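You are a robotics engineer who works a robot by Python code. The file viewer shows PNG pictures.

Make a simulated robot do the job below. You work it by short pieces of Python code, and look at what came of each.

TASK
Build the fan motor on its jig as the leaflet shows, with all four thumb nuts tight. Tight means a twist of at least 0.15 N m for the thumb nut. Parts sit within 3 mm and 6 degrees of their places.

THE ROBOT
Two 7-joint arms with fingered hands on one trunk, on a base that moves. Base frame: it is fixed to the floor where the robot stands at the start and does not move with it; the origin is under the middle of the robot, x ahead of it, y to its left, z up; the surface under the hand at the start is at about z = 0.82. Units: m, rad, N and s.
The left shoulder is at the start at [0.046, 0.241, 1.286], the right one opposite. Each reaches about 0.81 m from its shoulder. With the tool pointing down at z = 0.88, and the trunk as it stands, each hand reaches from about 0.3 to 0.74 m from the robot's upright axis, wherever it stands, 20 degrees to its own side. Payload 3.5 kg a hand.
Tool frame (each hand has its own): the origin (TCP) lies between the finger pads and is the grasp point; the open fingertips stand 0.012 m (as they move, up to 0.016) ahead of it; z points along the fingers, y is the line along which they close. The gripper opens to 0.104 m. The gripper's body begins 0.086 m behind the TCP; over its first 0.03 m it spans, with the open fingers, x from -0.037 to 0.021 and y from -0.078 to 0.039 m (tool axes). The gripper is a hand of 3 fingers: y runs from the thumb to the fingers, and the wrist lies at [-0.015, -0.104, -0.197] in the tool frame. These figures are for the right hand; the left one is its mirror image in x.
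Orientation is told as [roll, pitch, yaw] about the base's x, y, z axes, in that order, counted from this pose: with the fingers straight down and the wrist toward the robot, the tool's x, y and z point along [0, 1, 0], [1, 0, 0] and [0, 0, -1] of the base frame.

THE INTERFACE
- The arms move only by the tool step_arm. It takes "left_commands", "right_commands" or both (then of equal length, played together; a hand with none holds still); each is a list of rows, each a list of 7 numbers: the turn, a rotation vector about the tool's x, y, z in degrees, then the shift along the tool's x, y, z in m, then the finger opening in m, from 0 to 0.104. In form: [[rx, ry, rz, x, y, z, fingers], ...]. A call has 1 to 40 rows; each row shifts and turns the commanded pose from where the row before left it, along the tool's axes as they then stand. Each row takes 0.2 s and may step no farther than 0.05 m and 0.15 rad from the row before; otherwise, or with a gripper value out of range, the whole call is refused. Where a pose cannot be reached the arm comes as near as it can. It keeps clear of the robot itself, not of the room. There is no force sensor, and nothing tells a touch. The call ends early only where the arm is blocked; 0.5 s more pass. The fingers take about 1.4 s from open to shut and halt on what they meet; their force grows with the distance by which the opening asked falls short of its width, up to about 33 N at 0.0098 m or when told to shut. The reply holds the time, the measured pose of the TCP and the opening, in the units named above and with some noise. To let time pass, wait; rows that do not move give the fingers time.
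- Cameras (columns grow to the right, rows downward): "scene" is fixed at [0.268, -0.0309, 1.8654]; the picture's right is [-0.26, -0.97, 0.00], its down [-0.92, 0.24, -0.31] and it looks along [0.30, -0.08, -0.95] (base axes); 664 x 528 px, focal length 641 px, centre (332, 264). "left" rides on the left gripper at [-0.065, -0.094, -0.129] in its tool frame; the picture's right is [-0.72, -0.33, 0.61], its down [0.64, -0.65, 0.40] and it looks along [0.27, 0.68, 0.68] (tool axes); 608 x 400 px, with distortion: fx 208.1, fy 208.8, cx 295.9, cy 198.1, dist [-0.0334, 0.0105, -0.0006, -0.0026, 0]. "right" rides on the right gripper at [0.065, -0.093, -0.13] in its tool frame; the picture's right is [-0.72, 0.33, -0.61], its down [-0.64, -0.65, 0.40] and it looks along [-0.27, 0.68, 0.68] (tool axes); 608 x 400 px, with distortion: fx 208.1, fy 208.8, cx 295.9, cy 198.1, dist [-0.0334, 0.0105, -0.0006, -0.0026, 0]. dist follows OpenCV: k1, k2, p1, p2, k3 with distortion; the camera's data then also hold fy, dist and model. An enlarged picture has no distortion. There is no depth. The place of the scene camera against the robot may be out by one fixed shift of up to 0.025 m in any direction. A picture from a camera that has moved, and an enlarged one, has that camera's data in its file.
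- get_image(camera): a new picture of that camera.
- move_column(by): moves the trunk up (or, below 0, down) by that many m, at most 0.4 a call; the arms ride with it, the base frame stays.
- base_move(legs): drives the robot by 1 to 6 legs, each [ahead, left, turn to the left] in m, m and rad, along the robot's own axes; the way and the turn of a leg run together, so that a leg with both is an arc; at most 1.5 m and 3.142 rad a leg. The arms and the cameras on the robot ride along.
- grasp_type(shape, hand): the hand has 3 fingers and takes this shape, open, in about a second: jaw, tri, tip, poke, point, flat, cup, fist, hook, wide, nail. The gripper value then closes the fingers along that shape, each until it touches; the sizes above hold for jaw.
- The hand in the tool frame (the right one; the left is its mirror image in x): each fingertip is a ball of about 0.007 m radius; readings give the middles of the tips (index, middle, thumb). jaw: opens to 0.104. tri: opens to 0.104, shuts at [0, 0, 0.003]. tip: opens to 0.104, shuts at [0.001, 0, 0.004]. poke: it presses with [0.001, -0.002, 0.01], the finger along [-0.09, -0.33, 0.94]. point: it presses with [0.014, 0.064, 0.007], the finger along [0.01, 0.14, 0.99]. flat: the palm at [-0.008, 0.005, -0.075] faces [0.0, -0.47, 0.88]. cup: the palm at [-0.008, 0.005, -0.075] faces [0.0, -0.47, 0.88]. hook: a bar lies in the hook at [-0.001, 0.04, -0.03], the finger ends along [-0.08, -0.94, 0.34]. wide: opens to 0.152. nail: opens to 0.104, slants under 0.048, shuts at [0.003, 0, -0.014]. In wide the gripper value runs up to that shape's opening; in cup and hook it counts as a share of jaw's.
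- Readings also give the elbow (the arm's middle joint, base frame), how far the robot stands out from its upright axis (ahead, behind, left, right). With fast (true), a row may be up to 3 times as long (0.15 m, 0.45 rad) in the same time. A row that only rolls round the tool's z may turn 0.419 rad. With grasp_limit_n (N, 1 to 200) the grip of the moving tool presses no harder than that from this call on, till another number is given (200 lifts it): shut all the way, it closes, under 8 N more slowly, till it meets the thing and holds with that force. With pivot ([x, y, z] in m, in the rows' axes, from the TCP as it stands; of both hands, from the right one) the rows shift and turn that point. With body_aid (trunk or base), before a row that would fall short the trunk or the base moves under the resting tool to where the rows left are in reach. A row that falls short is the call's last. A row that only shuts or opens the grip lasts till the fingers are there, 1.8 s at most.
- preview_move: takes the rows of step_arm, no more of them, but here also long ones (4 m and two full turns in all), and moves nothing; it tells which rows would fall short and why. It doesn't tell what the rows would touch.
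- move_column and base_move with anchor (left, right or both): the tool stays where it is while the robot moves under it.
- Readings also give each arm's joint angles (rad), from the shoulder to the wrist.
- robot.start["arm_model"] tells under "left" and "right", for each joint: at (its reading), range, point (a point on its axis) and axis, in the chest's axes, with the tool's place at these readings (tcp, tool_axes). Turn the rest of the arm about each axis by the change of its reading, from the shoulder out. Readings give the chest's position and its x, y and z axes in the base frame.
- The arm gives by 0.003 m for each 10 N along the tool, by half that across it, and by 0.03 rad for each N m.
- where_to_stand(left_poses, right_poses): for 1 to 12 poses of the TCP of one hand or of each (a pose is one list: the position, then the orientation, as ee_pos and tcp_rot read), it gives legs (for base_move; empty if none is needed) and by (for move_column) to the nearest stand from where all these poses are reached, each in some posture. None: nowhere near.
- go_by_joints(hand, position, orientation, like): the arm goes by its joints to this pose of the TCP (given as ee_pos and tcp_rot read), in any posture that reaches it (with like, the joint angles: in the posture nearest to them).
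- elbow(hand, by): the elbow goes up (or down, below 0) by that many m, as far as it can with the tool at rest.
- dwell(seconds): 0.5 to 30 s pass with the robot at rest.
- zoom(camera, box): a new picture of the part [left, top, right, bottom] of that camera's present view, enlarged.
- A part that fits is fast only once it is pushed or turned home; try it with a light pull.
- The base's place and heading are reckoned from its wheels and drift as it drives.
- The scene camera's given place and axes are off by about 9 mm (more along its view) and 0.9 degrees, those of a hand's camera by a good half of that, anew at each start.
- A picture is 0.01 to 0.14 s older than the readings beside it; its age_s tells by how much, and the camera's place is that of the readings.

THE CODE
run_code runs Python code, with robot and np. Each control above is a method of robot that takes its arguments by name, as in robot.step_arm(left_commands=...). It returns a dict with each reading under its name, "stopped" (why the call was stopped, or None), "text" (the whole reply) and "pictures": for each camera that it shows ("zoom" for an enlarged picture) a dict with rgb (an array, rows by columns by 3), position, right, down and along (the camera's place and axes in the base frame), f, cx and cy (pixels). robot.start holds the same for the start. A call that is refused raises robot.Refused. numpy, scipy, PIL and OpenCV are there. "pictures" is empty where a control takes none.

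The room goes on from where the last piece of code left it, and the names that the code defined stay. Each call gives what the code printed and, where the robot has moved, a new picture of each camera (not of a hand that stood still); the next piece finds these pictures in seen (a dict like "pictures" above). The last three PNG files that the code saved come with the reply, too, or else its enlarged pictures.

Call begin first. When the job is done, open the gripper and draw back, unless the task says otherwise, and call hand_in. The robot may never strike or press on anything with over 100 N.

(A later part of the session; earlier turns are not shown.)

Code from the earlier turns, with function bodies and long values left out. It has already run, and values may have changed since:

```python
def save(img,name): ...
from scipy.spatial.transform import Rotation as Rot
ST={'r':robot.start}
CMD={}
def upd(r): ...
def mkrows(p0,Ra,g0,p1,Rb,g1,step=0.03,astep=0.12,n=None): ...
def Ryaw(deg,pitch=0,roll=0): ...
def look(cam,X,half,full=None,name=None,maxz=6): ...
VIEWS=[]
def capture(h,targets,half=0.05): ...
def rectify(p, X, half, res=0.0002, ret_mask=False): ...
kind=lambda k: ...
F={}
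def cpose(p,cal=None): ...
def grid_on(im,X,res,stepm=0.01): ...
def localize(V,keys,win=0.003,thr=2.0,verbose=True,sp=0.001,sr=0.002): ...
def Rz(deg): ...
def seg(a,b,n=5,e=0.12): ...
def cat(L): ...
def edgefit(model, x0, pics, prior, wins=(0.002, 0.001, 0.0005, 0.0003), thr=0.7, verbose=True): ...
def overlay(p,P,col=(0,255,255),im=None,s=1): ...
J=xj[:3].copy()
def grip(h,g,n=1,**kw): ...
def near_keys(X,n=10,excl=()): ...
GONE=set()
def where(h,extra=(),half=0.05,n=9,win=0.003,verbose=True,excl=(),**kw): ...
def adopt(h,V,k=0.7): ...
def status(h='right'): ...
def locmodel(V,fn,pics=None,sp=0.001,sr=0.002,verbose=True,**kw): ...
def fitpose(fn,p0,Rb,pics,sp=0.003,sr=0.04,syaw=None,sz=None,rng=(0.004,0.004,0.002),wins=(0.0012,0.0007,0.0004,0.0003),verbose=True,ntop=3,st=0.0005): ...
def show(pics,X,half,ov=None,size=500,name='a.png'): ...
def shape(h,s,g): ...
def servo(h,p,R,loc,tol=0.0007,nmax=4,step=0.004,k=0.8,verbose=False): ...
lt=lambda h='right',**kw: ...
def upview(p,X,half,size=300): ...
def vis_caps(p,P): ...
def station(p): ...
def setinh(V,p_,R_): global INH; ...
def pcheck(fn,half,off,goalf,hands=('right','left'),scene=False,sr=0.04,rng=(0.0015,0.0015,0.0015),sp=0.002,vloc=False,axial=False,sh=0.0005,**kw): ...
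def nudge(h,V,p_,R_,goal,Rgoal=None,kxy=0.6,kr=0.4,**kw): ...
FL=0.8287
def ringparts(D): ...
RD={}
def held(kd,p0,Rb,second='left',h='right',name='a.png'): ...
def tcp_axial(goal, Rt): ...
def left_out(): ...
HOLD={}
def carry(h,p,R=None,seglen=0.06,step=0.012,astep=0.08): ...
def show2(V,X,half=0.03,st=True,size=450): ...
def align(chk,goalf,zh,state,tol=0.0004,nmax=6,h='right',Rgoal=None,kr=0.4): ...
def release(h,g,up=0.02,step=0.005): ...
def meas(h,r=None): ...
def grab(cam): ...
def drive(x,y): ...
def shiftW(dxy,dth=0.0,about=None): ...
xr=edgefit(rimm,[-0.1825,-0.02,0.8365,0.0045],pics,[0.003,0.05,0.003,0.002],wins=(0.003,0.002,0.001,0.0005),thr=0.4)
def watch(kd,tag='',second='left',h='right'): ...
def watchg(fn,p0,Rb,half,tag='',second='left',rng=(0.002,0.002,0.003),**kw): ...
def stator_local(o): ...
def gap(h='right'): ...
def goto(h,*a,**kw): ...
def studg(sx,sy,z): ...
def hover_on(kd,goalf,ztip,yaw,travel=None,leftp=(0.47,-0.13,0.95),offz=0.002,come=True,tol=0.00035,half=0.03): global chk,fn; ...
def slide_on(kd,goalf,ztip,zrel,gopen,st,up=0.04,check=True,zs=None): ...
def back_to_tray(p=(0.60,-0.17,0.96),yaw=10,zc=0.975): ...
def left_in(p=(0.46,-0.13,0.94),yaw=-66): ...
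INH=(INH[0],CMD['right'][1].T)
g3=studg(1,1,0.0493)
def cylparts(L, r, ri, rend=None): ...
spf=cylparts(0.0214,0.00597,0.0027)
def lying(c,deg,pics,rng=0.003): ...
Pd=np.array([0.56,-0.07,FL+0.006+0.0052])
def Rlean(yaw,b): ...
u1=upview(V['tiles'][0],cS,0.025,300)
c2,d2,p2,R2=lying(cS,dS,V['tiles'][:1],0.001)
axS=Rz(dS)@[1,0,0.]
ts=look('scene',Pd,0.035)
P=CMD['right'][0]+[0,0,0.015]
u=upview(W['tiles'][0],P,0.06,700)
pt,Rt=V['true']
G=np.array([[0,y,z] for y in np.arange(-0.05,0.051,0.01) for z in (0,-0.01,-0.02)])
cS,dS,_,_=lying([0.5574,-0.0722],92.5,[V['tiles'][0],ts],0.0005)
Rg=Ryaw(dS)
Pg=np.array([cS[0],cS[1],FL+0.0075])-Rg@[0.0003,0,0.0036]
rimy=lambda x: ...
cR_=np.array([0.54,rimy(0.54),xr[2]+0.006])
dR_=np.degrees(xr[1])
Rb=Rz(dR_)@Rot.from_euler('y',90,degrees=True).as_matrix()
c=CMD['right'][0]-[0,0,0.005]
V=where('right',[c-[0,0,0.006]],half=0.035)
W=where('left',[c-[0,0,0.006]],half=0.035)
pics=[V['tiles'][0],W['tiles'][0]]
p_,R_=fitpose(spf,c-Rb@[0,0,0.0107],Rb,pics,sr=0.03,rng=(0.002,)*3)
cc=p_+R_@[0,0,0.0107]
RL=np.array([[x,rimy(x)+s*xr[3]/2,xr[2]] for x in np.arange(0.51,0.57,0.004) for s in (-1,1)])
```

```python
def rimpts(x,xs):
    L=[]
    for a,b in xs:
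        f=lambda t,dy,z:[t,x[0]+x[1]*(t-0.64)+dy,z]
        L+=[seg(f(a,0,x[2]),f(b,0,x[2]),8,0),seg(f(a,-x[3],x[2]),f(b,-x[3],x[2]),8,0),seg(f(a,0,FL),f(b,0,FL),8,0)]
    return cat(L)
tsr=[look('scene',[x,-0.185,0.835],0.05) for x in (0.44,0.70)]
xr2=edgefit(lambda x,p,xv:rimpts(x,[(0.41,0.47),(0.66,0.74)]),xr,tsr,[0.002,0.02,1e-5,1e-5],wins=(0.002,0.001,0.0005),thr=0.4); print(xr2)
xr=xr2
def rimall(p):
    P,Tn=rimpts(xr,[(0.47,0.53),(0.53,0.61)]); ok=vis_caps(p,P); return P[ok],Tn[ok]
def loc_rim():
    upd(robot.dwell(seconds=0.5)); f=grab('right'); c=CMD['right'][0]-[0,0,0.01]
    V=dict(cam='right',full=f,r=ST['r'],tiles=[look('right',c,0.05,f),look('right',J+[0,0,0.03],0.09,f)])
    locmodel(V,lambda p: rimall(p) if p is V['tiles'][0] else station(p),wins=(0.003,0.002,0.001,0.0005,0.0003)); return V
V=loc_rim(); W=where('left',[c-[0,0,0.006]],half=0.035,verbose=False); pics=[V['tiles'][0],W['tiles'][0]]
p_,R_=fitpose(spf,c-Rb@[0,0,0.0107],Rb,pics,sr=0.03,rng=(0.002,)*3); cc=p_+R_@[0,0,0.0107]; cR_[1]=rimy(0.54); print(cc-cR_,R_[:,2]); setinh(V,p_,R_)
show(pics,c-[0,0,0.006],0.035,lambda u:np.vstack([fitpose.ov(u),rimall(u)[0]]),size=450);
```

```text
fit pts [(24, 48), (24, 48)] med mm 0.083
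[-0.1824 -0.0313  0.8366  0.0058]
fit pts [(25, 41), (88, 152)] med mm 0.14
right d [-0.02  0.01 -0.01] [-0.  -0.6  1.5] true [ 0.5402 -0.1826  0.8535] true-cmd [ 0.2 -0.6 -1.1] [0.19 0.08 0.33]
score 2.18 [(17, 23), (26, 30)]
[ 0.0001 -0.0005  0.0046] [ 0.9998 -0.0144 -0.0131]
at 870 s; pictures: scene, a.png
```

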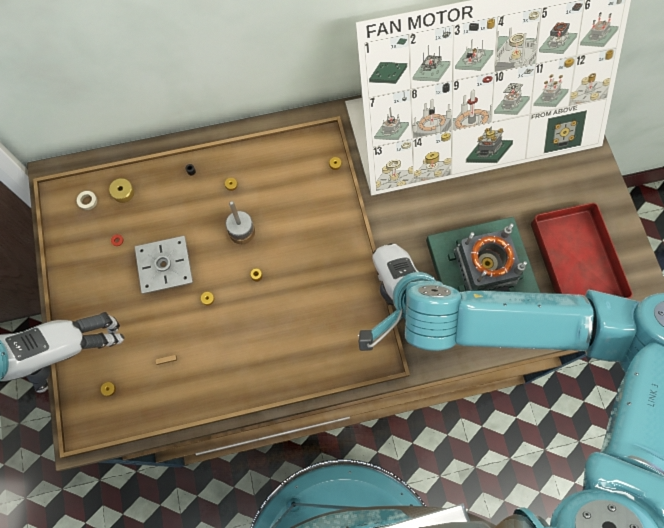

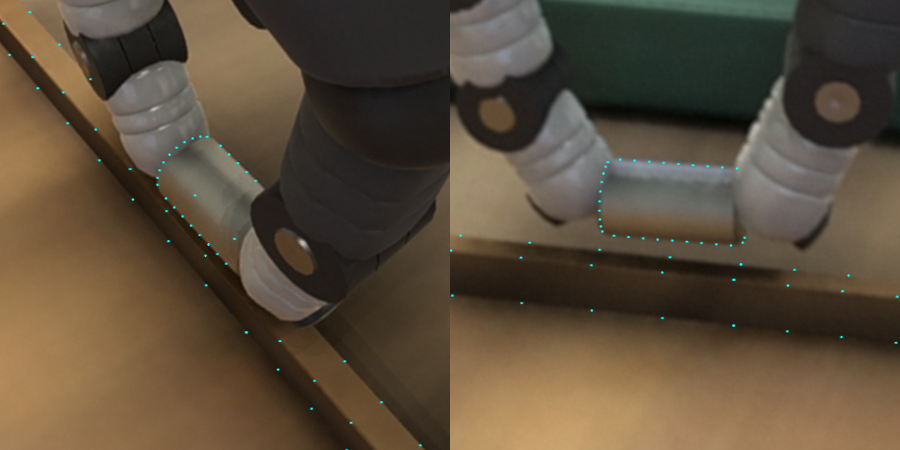

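```python
goto('right',CMD['right'][0]+[0,0.0003,-0.003],n=2,verbose=False)
V=loc_rim(); pc,Rc=V['true']; cc=pc+Rc@(INH[0]+INH[1]@[0,0,0.0107]); print(cc-cR_)
goto('right',CMD['right'][0]+[0,-0.6*(cc-cR_)[1],-(cc-cR_)[2]-0.0005],n=3,verbose=False)
V=loc_rim(); pc,Rc=V['true']; cc=pc+Rc@(INH[0]+INH[1]@[0,0,0.0107]); print(cc-cR_)
if abs((cc-cR_)[1])<0.0012:
    release('right',0.03,0.025)
V=loc_rim(); t=look('right',cR_,0.03); t['oR']=V['tiles'][0]['oR']
show([t,look('left',cR_,0.035)],cR_,0.03,lambda u:rimall(u)[0],size=400);
```

```text
fit pts [(27, 40), (93, 156)] med mm 0.138
right d [ 0.01 -0.02  0.  ] [-0.3 -1.  -0.6] true [ 0.5401 -0.1827  0.8504] true-cmd [ 0.1 -0.9 -1.2] [0.1  0.03 0.35]
[-0.     -0.0006  0.0015]
fit pts [(24, 36), (83, 149)] med mm 0.149
right d [-0.    0.01  0.02] [-0.8 -0.6  0.1] true [ 0.5406 -0.1818  0.8484] true-cmd [ 0.6 -0.5 -1.2] [0.2  0.05 0.31]
[ 0.0005  0.0002 -0.0005]
fit pts [(30, 48), (99, 168)] med mm 0.13
right d [-0.02 -0.02 -0.02] [-0.3 -1.1  0.9] true [ 0.5409 -0.1827  0.8725] true-cmd [ 0.9 -1.3 -2. ] [0.09 0.12 0.4 ]
at 876 s; pictures: scene, right, a.png
```

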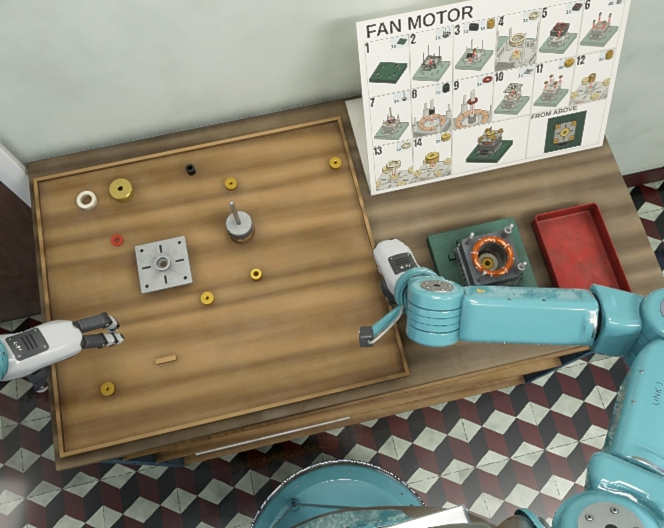

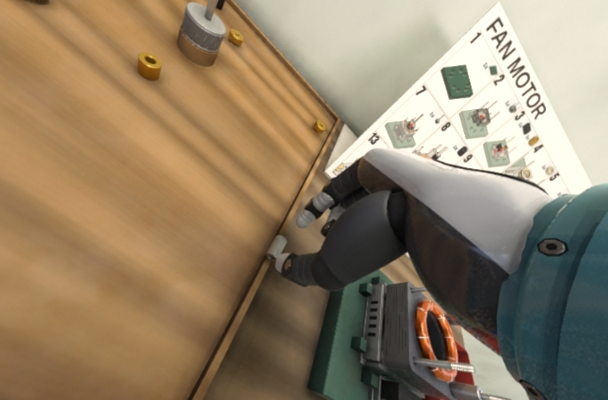

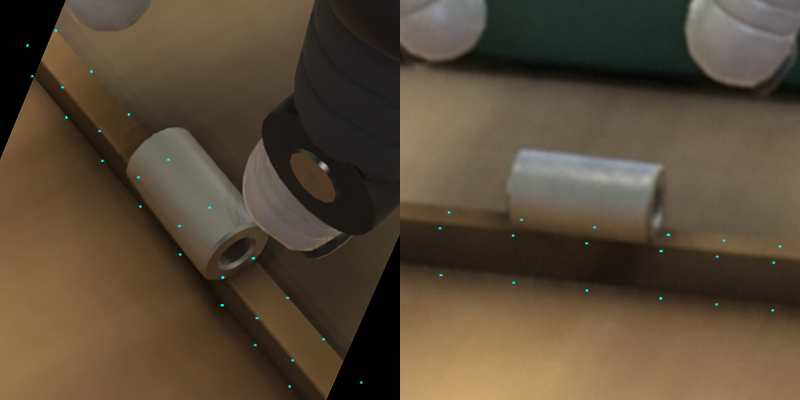

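```python
p_,R_=fitpose(spf,cR_-Rb@[0,0,0.0107],Rb,[t],sr=0.003,syaw=0.05,sz=0.0002,rng=(0.002,0.0015,0)); cS=p_+R_@[0,0,0.0107]; dS=np.degrees(np.arctan2(R_[1,2],R_[0,2])); print(cS,dS,cS-cR_); ov=fitpose.ov
goto('right',CMD['right'][0]+[0,0,0.04],verbose=False)
Rg=Rlean(dS+90,30); axS=-Rz(dS)@[1,0,0.]; Pg=cS+[0,0,-0.0005]+0.0022*axS-Rg@[0.0005,0,0.0036]
goto('right',Pg+[0,0,0.06],Rg); grip('right',0.023,3)
def loc_rim(verbose=False):
    upd(robot.dwell(seconds=0.5)); f=grab('right'); V=dict(cam='right',full=f,r=ST['r'],tiles=[look('right',cS,0.05,f)])
    def fn_(p):
        P,Tn=cat([rimall(p),(ov(p),np.zeros((len(ov(p)),3)))]) if False else rimall(p)
        Rb2=R_; Q,T2=cat(spf(R_.T@(cpose(p)[0]-p_))); Q=Q@R_.T+p_; ok=vis_caps(p,Q)
        return np.vstack([P,Q[ok]]),np.vstack([Tn,(T2@R_.T)[ok]])
    locmodel(V,fn_,wins=(0.003,0.002,0.001,0.0005,0.0003),verbose=verbose); V['fn']=fn_; return V
V=servo('right',Pg+[0,0,0.017],Rg,loc_rim,tol=0.0008,nmax=3,k=0.6)
V=servo('right',Pg,Rg,loc_rim,tol=0.0007,nmax=3,k=0.6)
show([V['tiles'][0],look('left',cS,0.035)],cS,0.03,lambda u:V['fn'](u)[0],size=450);
```

```text
score 2.46 [(38, 52)]
[ 0.5398 -0.1815  0.8425] -2.0642520184974105 [-0.0002  0.0006 -0.    ]
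right at [ 0.5366 -0.1832  0.904 ] err mm [ 0.4 -1.8 -1.4] rot err deg [ 0.11 -0.08 -0.06] grip 0.0321 t 881.1
  servo err [-0.8 -0.3 -1.9] rot 0.24
  servo err [ 1.9 -0.3 -1.2] rot 0.19
  servo err [-1.6 -0.6  0.4] rot 0.45
  servo err [-1.2 -0.1  1.3] rot 0.38
  servo err [-0.5  1.1  0. ] rot 0.50
  servo err [ 0.4 -0.3  0. ] rot 0.38
at 892 s; pictures: scene, right, a.png
```

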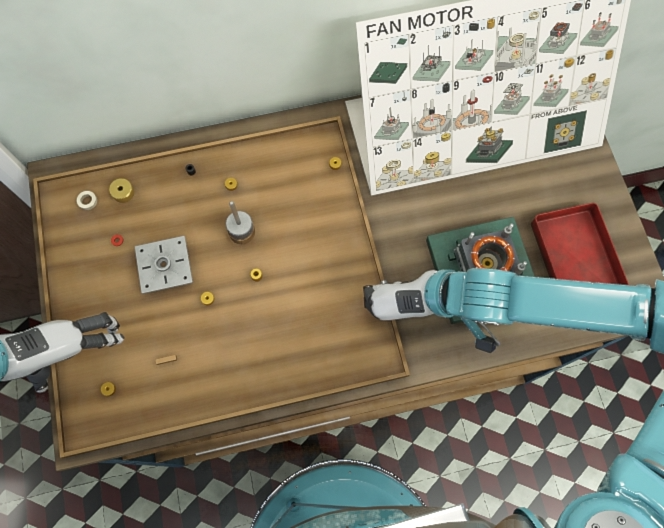

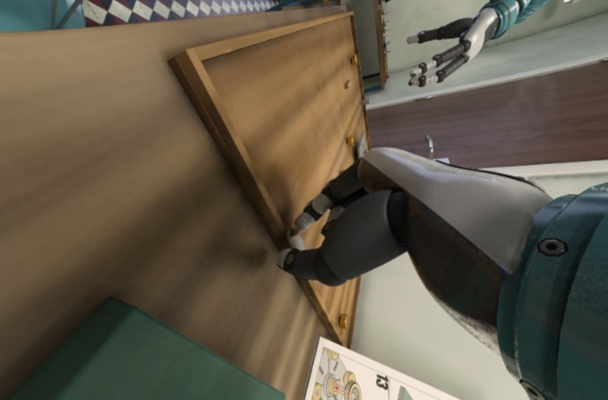

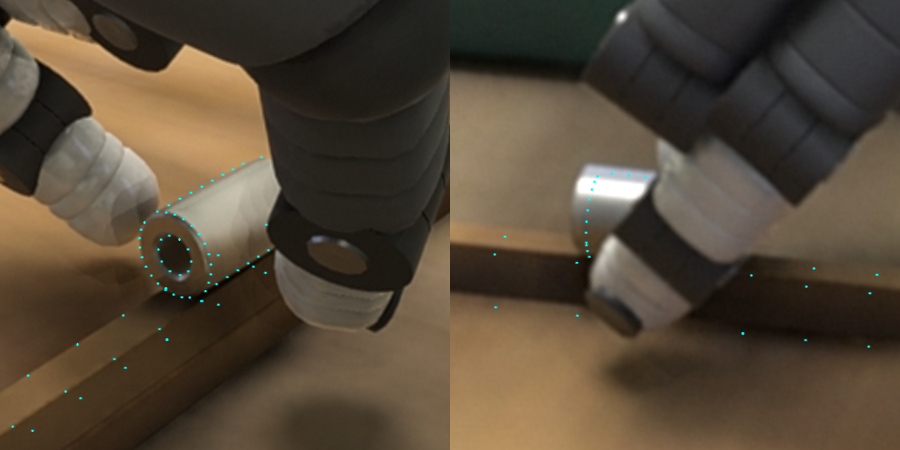

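```python
u0=upview(V['tiles'][0],cS,0.025,350)['rgb']
grip('right',0.0,2,grasp_limit_n=4); print(gap(),ST['r']['right_fingertips']); HOLD['right']=gap()-0.004
u1=upview(look('right',cS,0.04),cS,0.025,350)['rgb']
goto('right',CMD['right'][0]+[0,0,0.003],n=2); print(gap())
u2=upview(look('right',cS,0.04),cS+[0,0,0.003],0.025,350)['rgb']
upd(robot.dwell(seconds=5)); print(gap(),ST['r']['right_fingertips'])
u3=upview(look('right',cS,0.04),cS+[0,0,0.003],0.025,350)['rgb']
save(np.hstack([u0,u1,u2,u3]),'a.png')
```

```text
0.0225 [[0.0012, 0.0114, 0.0046], [-0.0095, -0.0041, -0.0526], [-0.0004, -0.0111, 0.0031]]
right at [ 0.5373 -0.1819  0.8477] err mm [ 1.1 -0.5 -0.7] rot err deg [-0.35 -0.12 -0.17] grip 0.007 t 894.3
0.024
0.024 [[0.0009, 0.0129, 0.0037], [-0.0087, -0.0028, -0.0553], [-0.0004, -0.0111, 0.0031]]
at 899 s; pictures: scene, right, a.png
```

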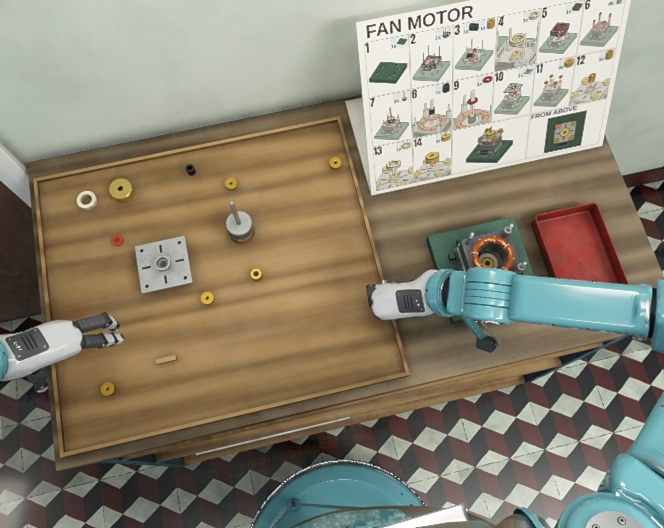

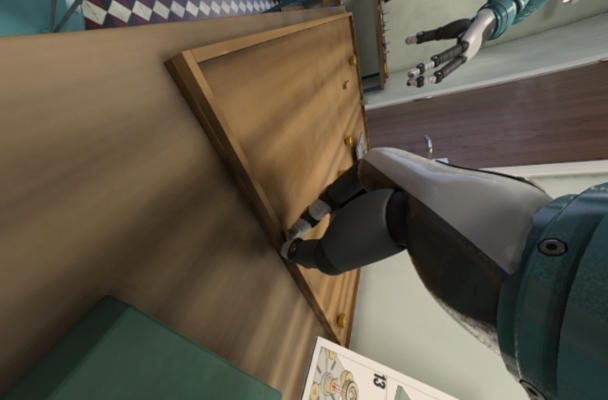

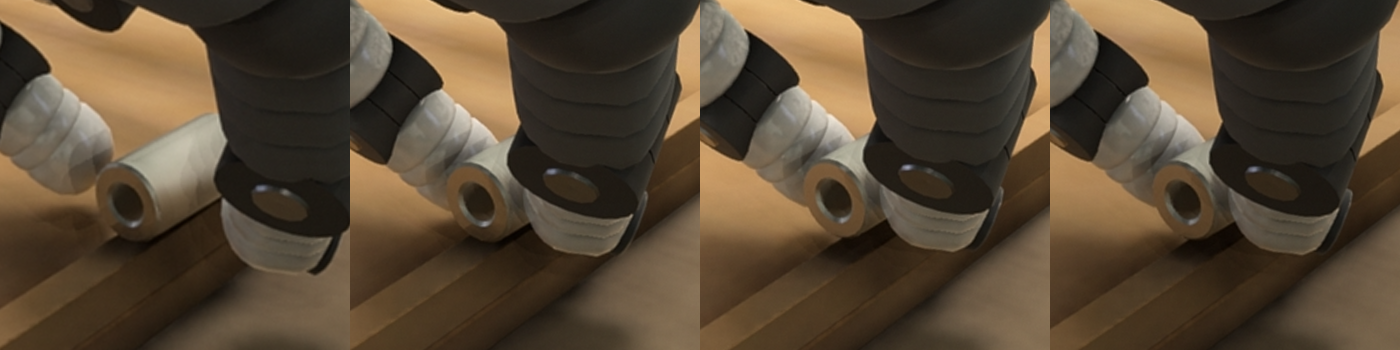

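```python
Rb=Rz(dS+180)@Rot.from_euler('y',90,degrees=True).as_matrix(); pc,Rc=CMD['right'][0],CMD['right'][1]
INH=(np.array([0.0005,0,0.0036])-Rc.T@Rb@[0,0,0.0129],Rc.T@Rb)
carry('right',CMD['right'][0]+[0,0,0.012],step=0.006); carry('right',[0.55,-0.10,0.862],Rlean(50,10)); carry('right',[0.56,-0.03,0.865],Rlean(10,-25))
pt,Rt=tcp_axial(np.array([0.56,-0.02,0.86]),Rlean(10,-60)); carry('right',pt,Rt); status(); print(ST['r']['right_elbow'])
V,p_,R_=watch('sp'); V,p_,R_=watch('sp')
pt,Rt=tcp_axial(g3()+[0,0,0.06],Rlean(10,-60))
c=CMD['right']; rows=mkrows(c[0],c[1],0,np.array([0.56,-0.1,pt[2]]),Rt,0,n=1)+mkrows(np.array([0.56,-0.1,pt[2]]),Rt,0,pt,Rt,0,n=1)+mkrows(pt,Rt,0,pt-[0,0,0.035],Rt,0,n=1)
print(robot.preview_move(right_commands=rows)['text'])
```

```text
chest [0.1307, -0.0018, 1.2067] q [0.848, 0.749, -1.271, 1.744, 1.175, -0.223, 0.967] grip 0.0059 [[0.0009, 0.0129, 0.0037], [-0.0087, -0.0028, -0.0553], [-0.0004, -0.0111, 0.0031]] ["right joints allow a turn about the tool's z of: [2.967, 0.0]"]
[0.3182, -0.4248, 1.0284]
 t 909.4 in hand [-11.1   1.   10.7] tilt [0.3 1.1] z 30.2 sc 2.72 0.0059 [[0.0009, 0.0129, 0.0037], [-0.0087, -0.0028, -0.0553], [-0.0004, -0.0111, 0.0031]]
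 t 910.4 in hand [-10.8   0.9  10.5] tilt [0.  0.7] z 30.4 sc 2.71 0.0059 [[0.0009, 0.0129, 0.0037], [-0.0087, -0.0028, -0.0553], [-0.0004, -0.0111, 0.0031]]
every row is in reach
right fingertips at the last pose, as now bent (base frame): [[0.575, -0.316, 0.932], [0.57, -0.374, 0.953], [0.552, -0.321, 0.932]]
at 910 s; pictures: scene, right, a.png
```

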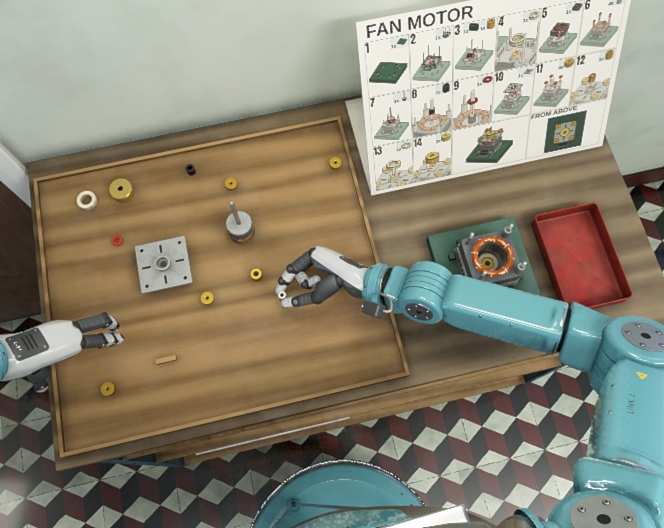

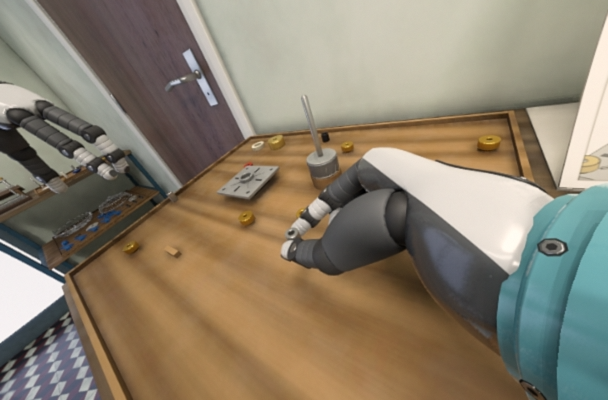

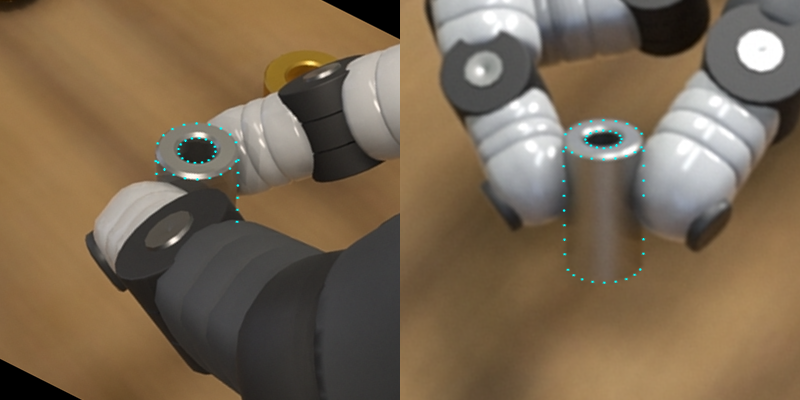

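```python
carry('right',[0.56,-0.06,pt[2]],Rt); carry('right',pt,Rt); status()
left_in((0.47,-0.11,0.95))
fn=ringparts(RD['sp'])
chk=lambda rng=(0.001,0.001,0.001): pcheck(fn,0.03,[0,0,0.004],g3,axial=True,rng=rng,sr=0.025,scene=True)
st=chk((0.002,0.002,0.002))
nudge('right',*st,g3()+[0,0,0.0487],kxy=0.8,kr=0.6,step=0.005); st=chk()
st=align(chk,g3,0.0447,st,tol=0.0004)
show2(st[0],g3()+[0,0,0.048],0.03,size=400)
```

```text
chest [0.1303, -0.002, 1.2074] q [0.586, 1.276, -0.689, 1.513, 2.541, -0.866, -0.279] grip 0.0059 [[0.0009, 0.0102, 0.0045], [-0.0087, -0.0028, -0.0553], [-0.0004, -0.0111, 0.0031]] ["right joints allow a turn about the tool's z of: [2.443, -1.222]"]
  part-goal [-1.09  0.29 59.58] tilt [ 0.1 -0.8]  slip [0.2 0.  0.2] sc 2.75 H [ 0.6 -0.6] 88.5 t-c [-1.1  0.1 -0.4]
  part-goal [-0.56  0.03 49.39] tilt [ 0.  -0.5]  slip [-0.   0.1  0.1] sc 2.98 H [ 0.6 -0.6] 88.4 t-c [-1.5 -0.   0.3]
  part-goal [-0.4  -0.08 44.17] tilt [ 0.1 -0.2]  slip [-0.  0.  0.] sc 2.95 H [ 0.6 -0.6] 88.5 t-c [-1.7 -0.1 -0.2]
  part-goal [-0.21  1.01 44.14] tilt [ 0.5 -0.6]  slip [ 0.  -0.1  0.2] sc 2.94 H [ 0.6 -0.6] 88.5 t-c [-1.6  0.7 -0.7]
  part-goal [ 0.23  0.18 44.54] tilt [-0.1 -0.6]  slip [ 0.2 -0.  -0.3] sc 2.94 H [ 0.6 -0.6] 88.5 t-c [-1.3  0.6 -1.1]
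at 929 s; pictures: scene, right, left, a.png
```

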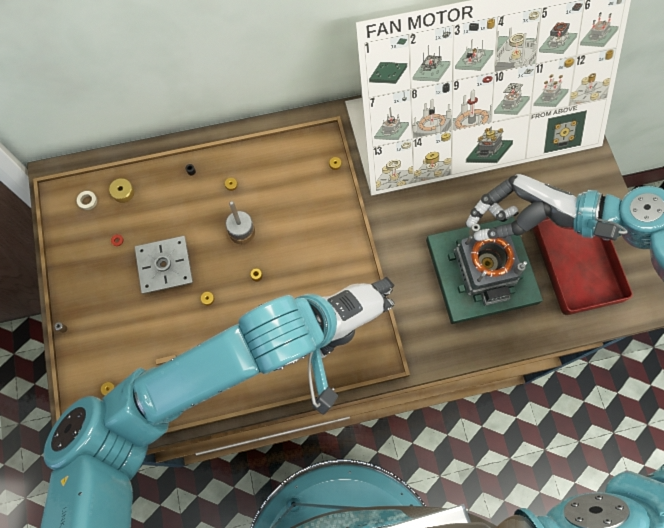

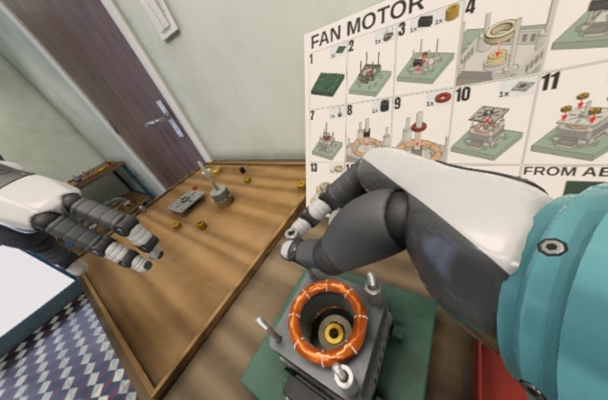

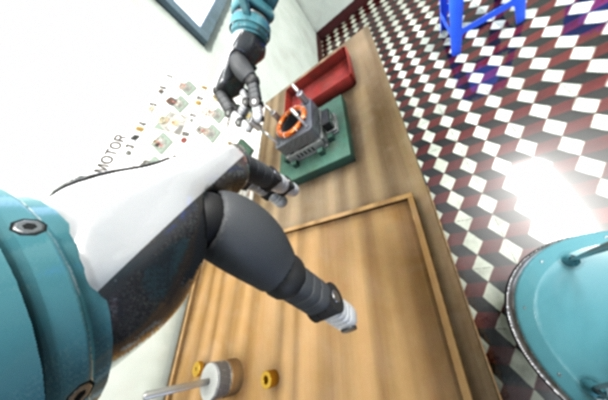

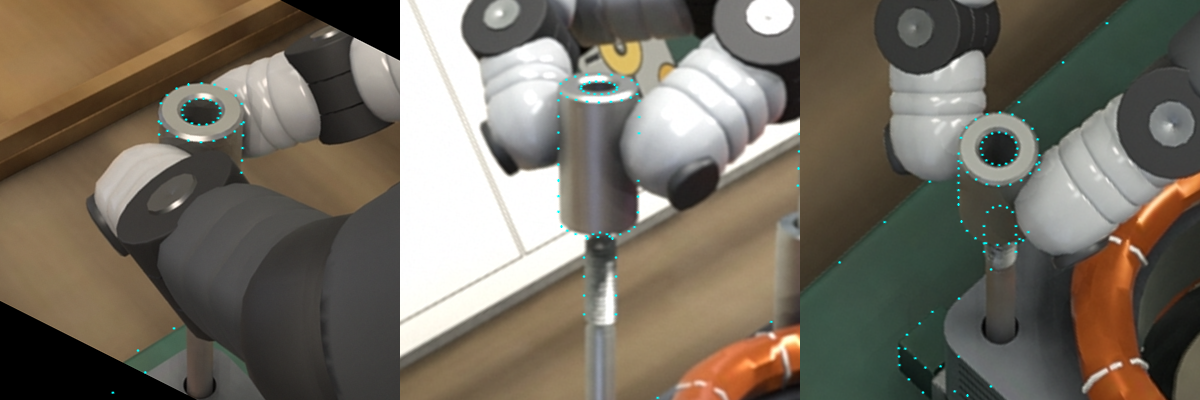

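```python
st=slide_on('sp',g3,0.0427,0.028,0.022,st,up=0.03,zs=[0.0417,0.0397,0.0372,0.033,0.028])
```

```text
part-goal [ 0.21  0.19 43.08] tilt [ 0.5 -0.3]  slip [-0.2 -0.   0.2] sc 2.91 H [ 0.6 -0.5] 88.5 t-c [-1.2  0.6  0.5]
  part-goal [ 0.31  0.25 39.25] tilt [ 0.2 -0.2]  slip [-0.   0.  -0.1] sc 2.91 H [ 0.6 -0.6] 88.4 t-c [-1.1  0.8  0.1]
  part-goal [ 0.29  0.24 36.98] tilt [ 0.1 -0.2]  slip [-0.   0.   0.1] sc 2.85 H [ 0.6 -0.6] 88.4 t-c [-1.   0.7 -0.1]
  part-goal [ 0.31  0.1  32.86] tilt [-0.  -0.3]  slip [ 0.2 -0.2 -0.4] sc 2.88 H [ 0.7 -0.6] 88.5 t-c [-0.7  1.  -0.6]
  part-goal [ 0.46  0.09 28.9 ] tilt [0.5 0. ]  slip [-0.2  0.   0.3] sc 2.76 H [ 0.7 -0.5] 88.5 t-c [-0.4  0.9  0.7]
seated [-1.01  1.5   1.04] tilt [ 0.9 -0.7] sc 1.05 H [ 0.7 -0.6] 88.4
at 940 s; pictures: scene, right, a.png
```

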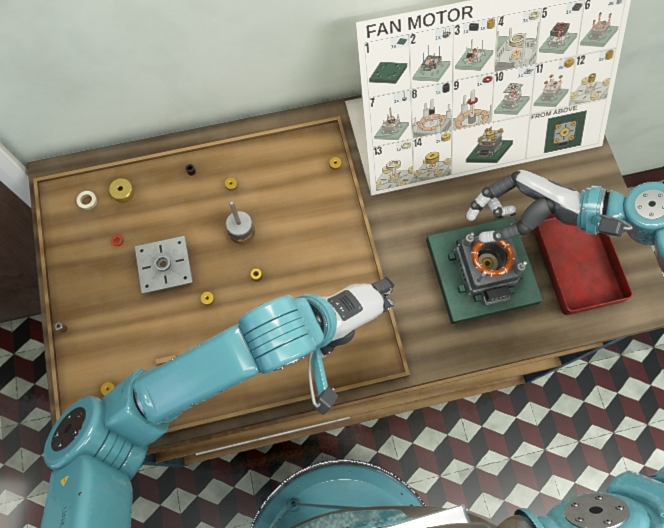

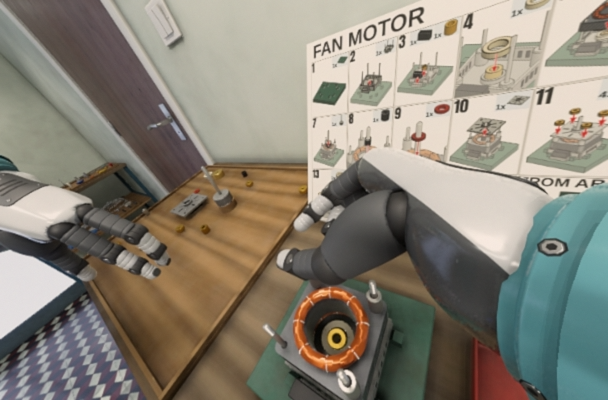

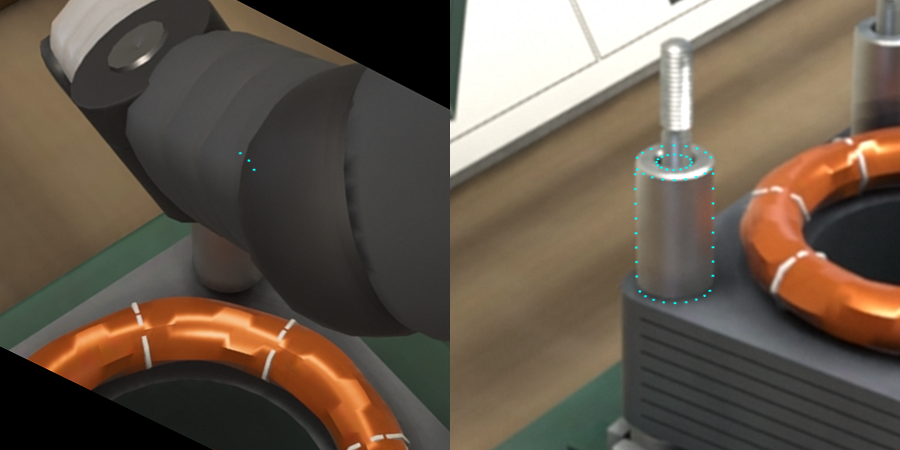

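```python
goto('right',CMD['right'][0]+[0,0,0.03],verbose=False)
left_out()
goto('right',[0.55,-0.2,0.99],Rlean(10,-30),verbose=False); goto('right',[0.56,-0.12,0.99],Ryaw(10),verbose=False)
shape('right','tri',0.024)
R0p=np.array([0.6984,0.0193,0.871])
V=where('right',[R0p+[0,0,0.025]],half=0.075,verbose=False); W=where('left',[R0p+[0,0,0.025]],half=0.075,verbose=False); ts=look('scene',R0p+[0,0,0.025],0.06)
RT=[V['tiles'][0],W['tiles'][0],ts]; RU=[upview(t,R0p+[0,0,0.025],0.07,500) for t in RT]
save(np.hstack([overlay(u,np.array([R0p+[0,0,z] for z in np.arange(0,0.1,0.01)]),s=2) for u in RU]),'a.png')
goto('left',[0.50,0.30,0.99],Ryaw(30),verbose=False)
```

```text
tri 0.0262 [[0.0077, 0.0187, 0.0039], [-0.0087, 0.0189, 0.0043], [0.0008, -0.0195, 0.0034]]
at 956 s; pictures: scene, right, left, a.png
```

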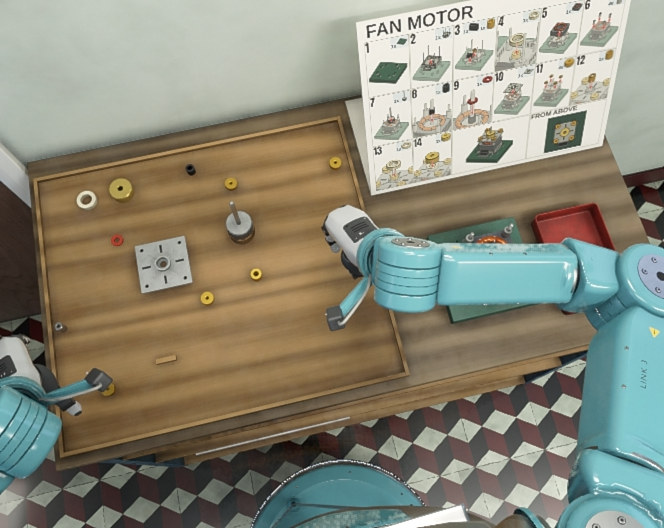

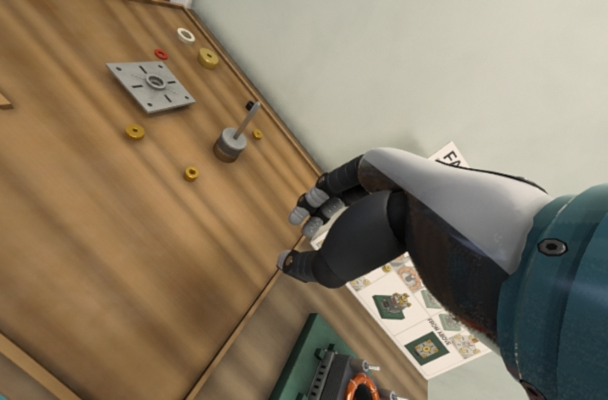

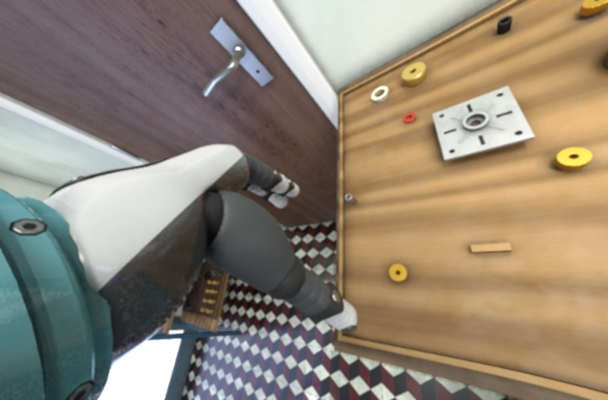

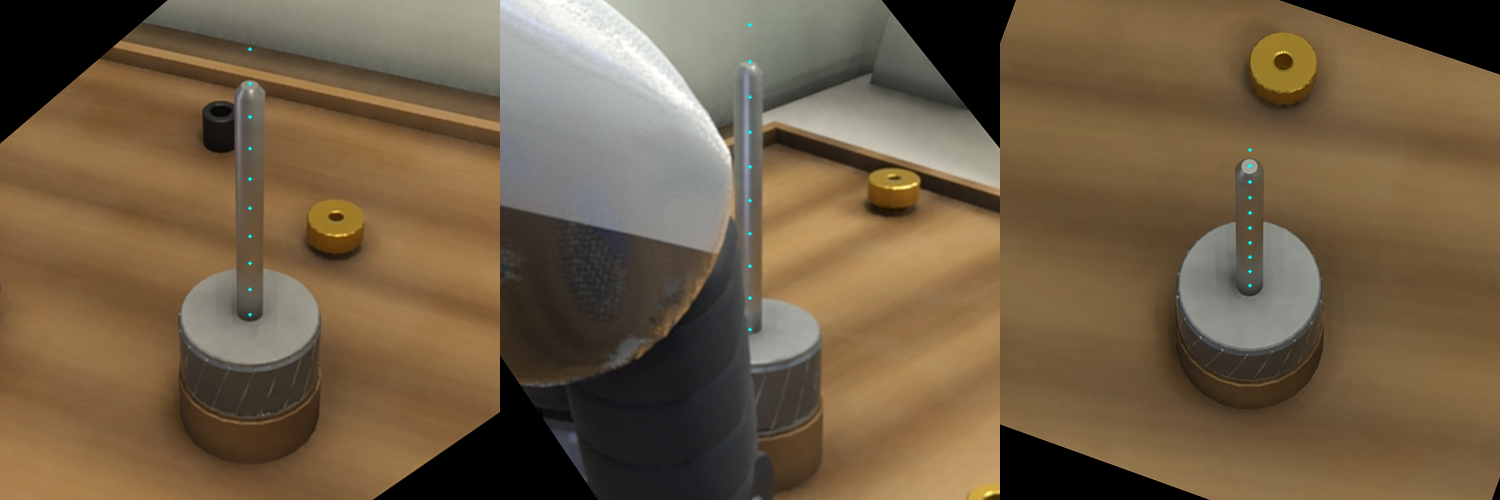

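```python
goto('left',[0.52,0.27,0.97],Ryaw(-68),verbose=False)
def reloc_parts(h='right',win=0.008):
    for i in range(2):
        ks=near_keys(CMD[h][0],10); tg=[]
        for k in ks:
            if all(np.linalg.norm(F[k]-t)>0.03 for t in tg): tg.append(F[k])
        V=capture(h,tg,0.05); VIEWS.pop(); d=localize(V,ks,win=win if i==0 else 0.003,sp=0.004,sr=0.005); shiftW(d[3:5],np.degrees(d[2]),meas(h)[0])
drive(0.088,0.32)
reloc_parts()
V=where('right',[F['sp4']],half=0.04); W=where('left',[F['sp4']],half=0.04); pics=[V['tiles'][0],W['tiles'][0]]
B=np.array([F['sp4'][0],F['sp4'][1],FL]); p_,R_=fitpose(ringparts(RD['sp']),B,np.eye(3),pics+[look('scene',B,0.03)],sr=0.002,sz=0.0002,rng=(0.002,0.002,0)); print((p_-B)*1000)
show(pics,B+[0,0,0.01],0.04,fitpose.ov,size=400);
```

```text
base [0.0872 0.3241] heading 0.27 None []
   left read-cmd [2.8 6.7 2.2]
   right read-cmd [2.2 4.8 1.2]
loc 8 [-0.14  0.02  0.05] [-3.6 -0.2  1.1] res [0.06 0.01 0.1  0.01 0.06 0.09 0.33 0.07]
loc 7 [-0.1  -0.07 -0.02] [-0.3 -0.5  0.8] res [0.05 0.02 0.01 0.   0.05 0.03 0.02]
loc 7 [-0.1  -0.06  0.01] [0.1 0.1 0.9] res [0.05 0.01 0.03 0.01 0.05 0.05 0.38]
right true [0.5586 0.2106 0.9902] true-cmd mm [2.6 4.4 0.2] deg [-0.22 -0.16  0.27]
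loc 4 [ 0.05 -0.1   0.03] [ 1.1  0.6 -0.7] res [0.01 0.06 0.16 0.03]
left true [0.5184 0.6021 0.9713] true-cmd mm [3.  5.9 1.3] deg [-0.33 -0.29  0.24]
score 2.58 [(54, 59), (55, 59), (18, 25)]
[ 0.0389  0.0329 -0.2117]
at 964 s; pictures: scene, right, left, a.png
```

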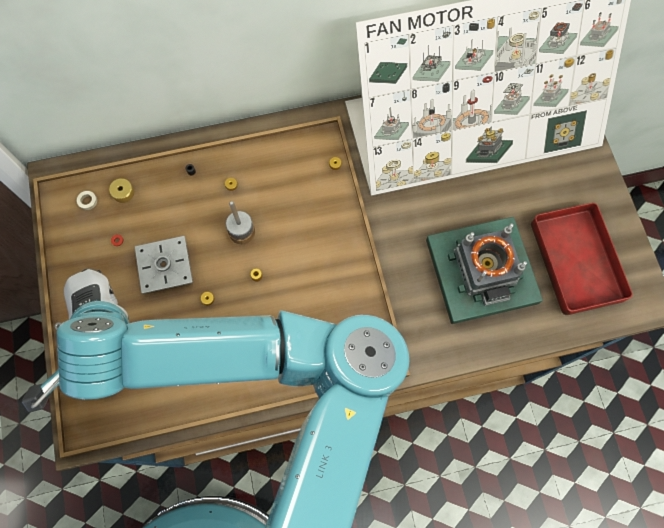

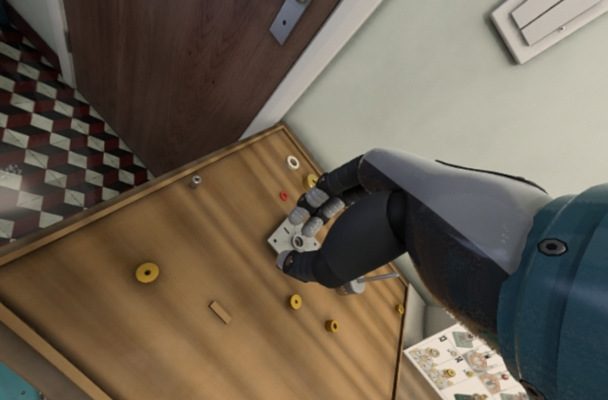

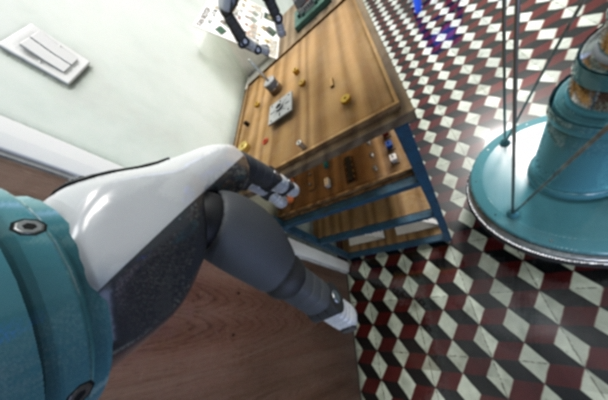

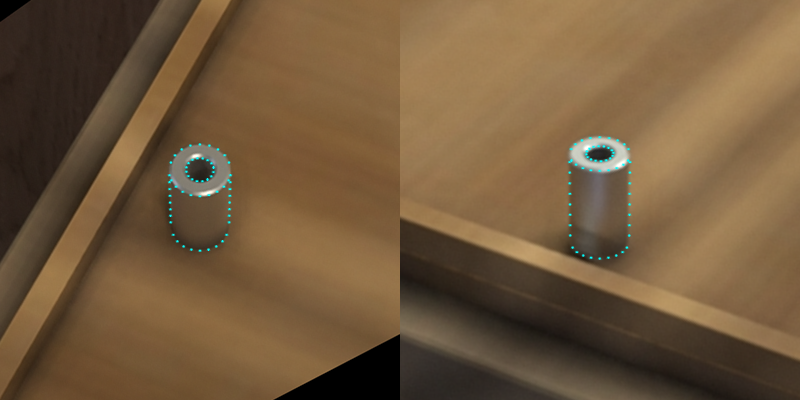

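```python
adopt('right',V,1.0); adopt('left',W,1.0)
def pick(k,yaw,zc,force=8,yoff=0.001,xoff=0.0003,hover=0.06,tz=0.0035,second='left',lift=0.004,base=None,h='right',Rg=None,top=None,gclose=0.0,loc=None):
    global INH
    kd=kind(k); B=np.array([F[k][0],F[k][1],FL]) if base is None else np.array(base); Rg=Ryaw(yaw) if Rg is None else Rg; fn=ringparts(RD[kd]); hh=RD[kd][0]
    Pg=B+[0,0,zc]-Rg@[xoff,yoff,tz]; loc=loc or lt(h)
    r=goto(h,[Pg[0],Pg[1],max(Pg[2]+hover,top or 0)],Rg,verbose=False)
    if r['bad']: raise Exception('reach')
    up=hh-zc+0.007+0.004
    goto(h,Pg+[0,0,up+0.008],step=0.015,verbose=False)
    V=servo(h,Pg+[0,0,up],Rg,loc,tol=0.0008,k=0.7)
    if np.abs(V['true'][0]-Pg-[0,0,up]).max()>0.0018: raise Exception('servo')
    V=servo(h,Pg,Rg,loc,tol=0.0006,nmax=5,k=0.5)
    GONE.add(k)
    r=grip(h,gclose,3,grasp_limit_n=force); upd(robot.dwell(seconds=0.7)); print('grip',ST['r'][h+'_grip_width'],ST['r'][h+'_fingertips'])
    goto(h,Pg+[0,0,lift],step=0.004,verbose=False); upd(robot.dwell(seconds=2)); print('lifted',ST['r'][h+'_grip_width'],ST['r'][h+'_fingertips'])
    return held(kd,B+[0,0,lift],np.eye(3),second,h)
grip('right',0.022,3)
V,p_,R_=pick('sp4',0,0.0135,force=7,yoff=0.0015,xoff=0.0,gclose=0.003)
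```

```text
servo err [ 0.7  0.2 -0. ] rot 0.21
  servo err [ 1.  -0.2  0.1] rot 0.33
  servo err [ 1.1 -0.3  0.1] rot 0.34
  servo err [-0.1  0.1  0.2] rot 0.40
grip 0.0075 [[0.0088, 0.0086, 0.0032], [-0.009, 0.0086, 0.0037], [-0.0002, -0.0095, 0.0021]]
lifted 0.0061 [[0.0088, 0.0086, 0.0032], [-0.009, 0.0082, 0.0036], [0.0003, -0.0092, 0.0024]]
score 2.50 [(32, 47), (37, 47)]
held [0.8 1.9 0.3] tilt [ 2.6 -2.9] in hand [ 1.2  1.8 17.3] grip 0.0061
at 979 s; pictures: scene, right, a.png
```

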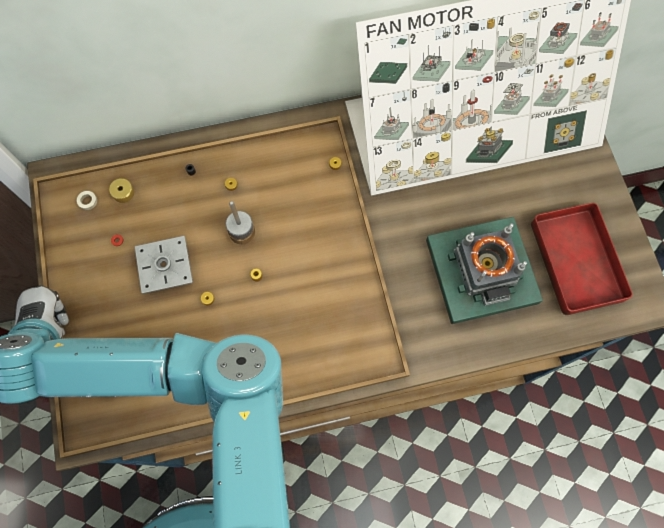

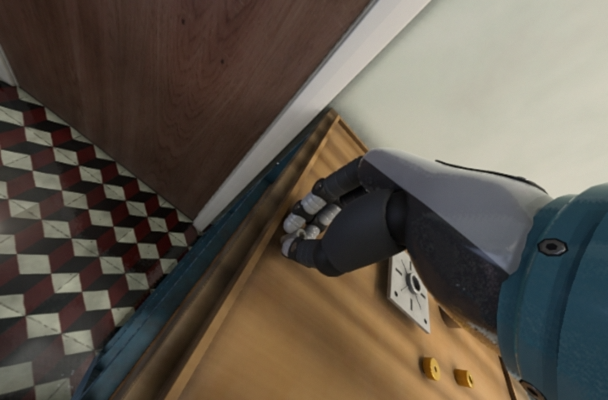

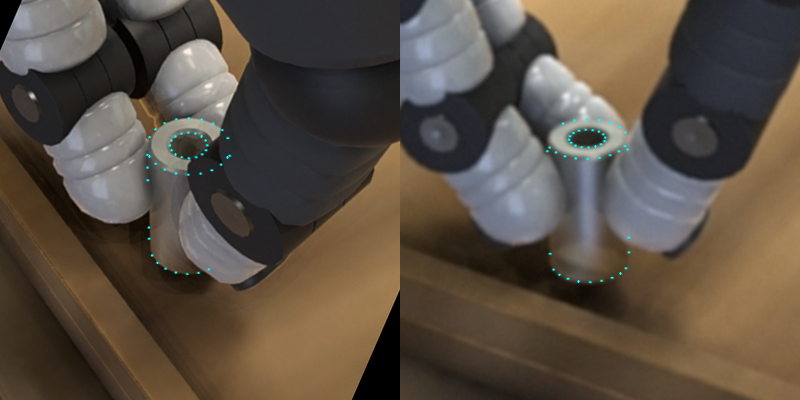

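```python
HOLD['right']=0.012
carry('right',CMD['right'][0]+[0,0,0.016],step=0.006); carry('right',[0.53,0.21,0.866],Ryaw(10))
V,p_,R_=watch('sp')
if fitpose.s>1.6:
    drive(0.087,0.0)
    reloc_parts()
    V,p_,R_=watch('sp'); adopt('right',V,1.0); W=where('left'); adopt('left',W,1.0)
```

```text
t 984.5 in hand [ 0.3  1.7 17.7] tilt [4.5 1.3] z 19.9 sc 2.27 0.0051 [[0.0086, 0.0108, 0.0035], [-0.009, 0.0082, 0.0036], [0.0003, -0.0092, 0.0024]]
base [0.0902 0.0092] heading 0.82 None []
   left read-cmd [-0.1 -0.4  0.9]
   right read-cmd [-1.4 -1.   0.6]
loc 4 [-0.34 -0.13 -0.12] [ 1.1 -1.2  2.5] res [0.05 0.08 0.01 0.03]
loc 4 [-0.1  -0.11  0.02] [-0.2 -0.2  1.8] res [0.56 0.03 0.01 0.01]
 t 989.0 in hand [ 0.4  0.6 16.6] tilt [3.8 2.1] z 21.1 sc 2.32 0.0052 [[0.0082, 0.0089, 0.0041], [-0.009, 0.0082, 0.0036], [0.001, -0.009, 0.002]]
loc 4 [-0.01  0.04 -0.09] [-0.3 -1.3 -0.4] res [0.   0.2  0.03 0.01]
left true [0.5233 0.2894 0.9714] true-cmd mm [-1.  -1.4  0.1] deg [-0.08  0.08 -0.25]
at 990 s; pictures: scene, right, left, a.png
```

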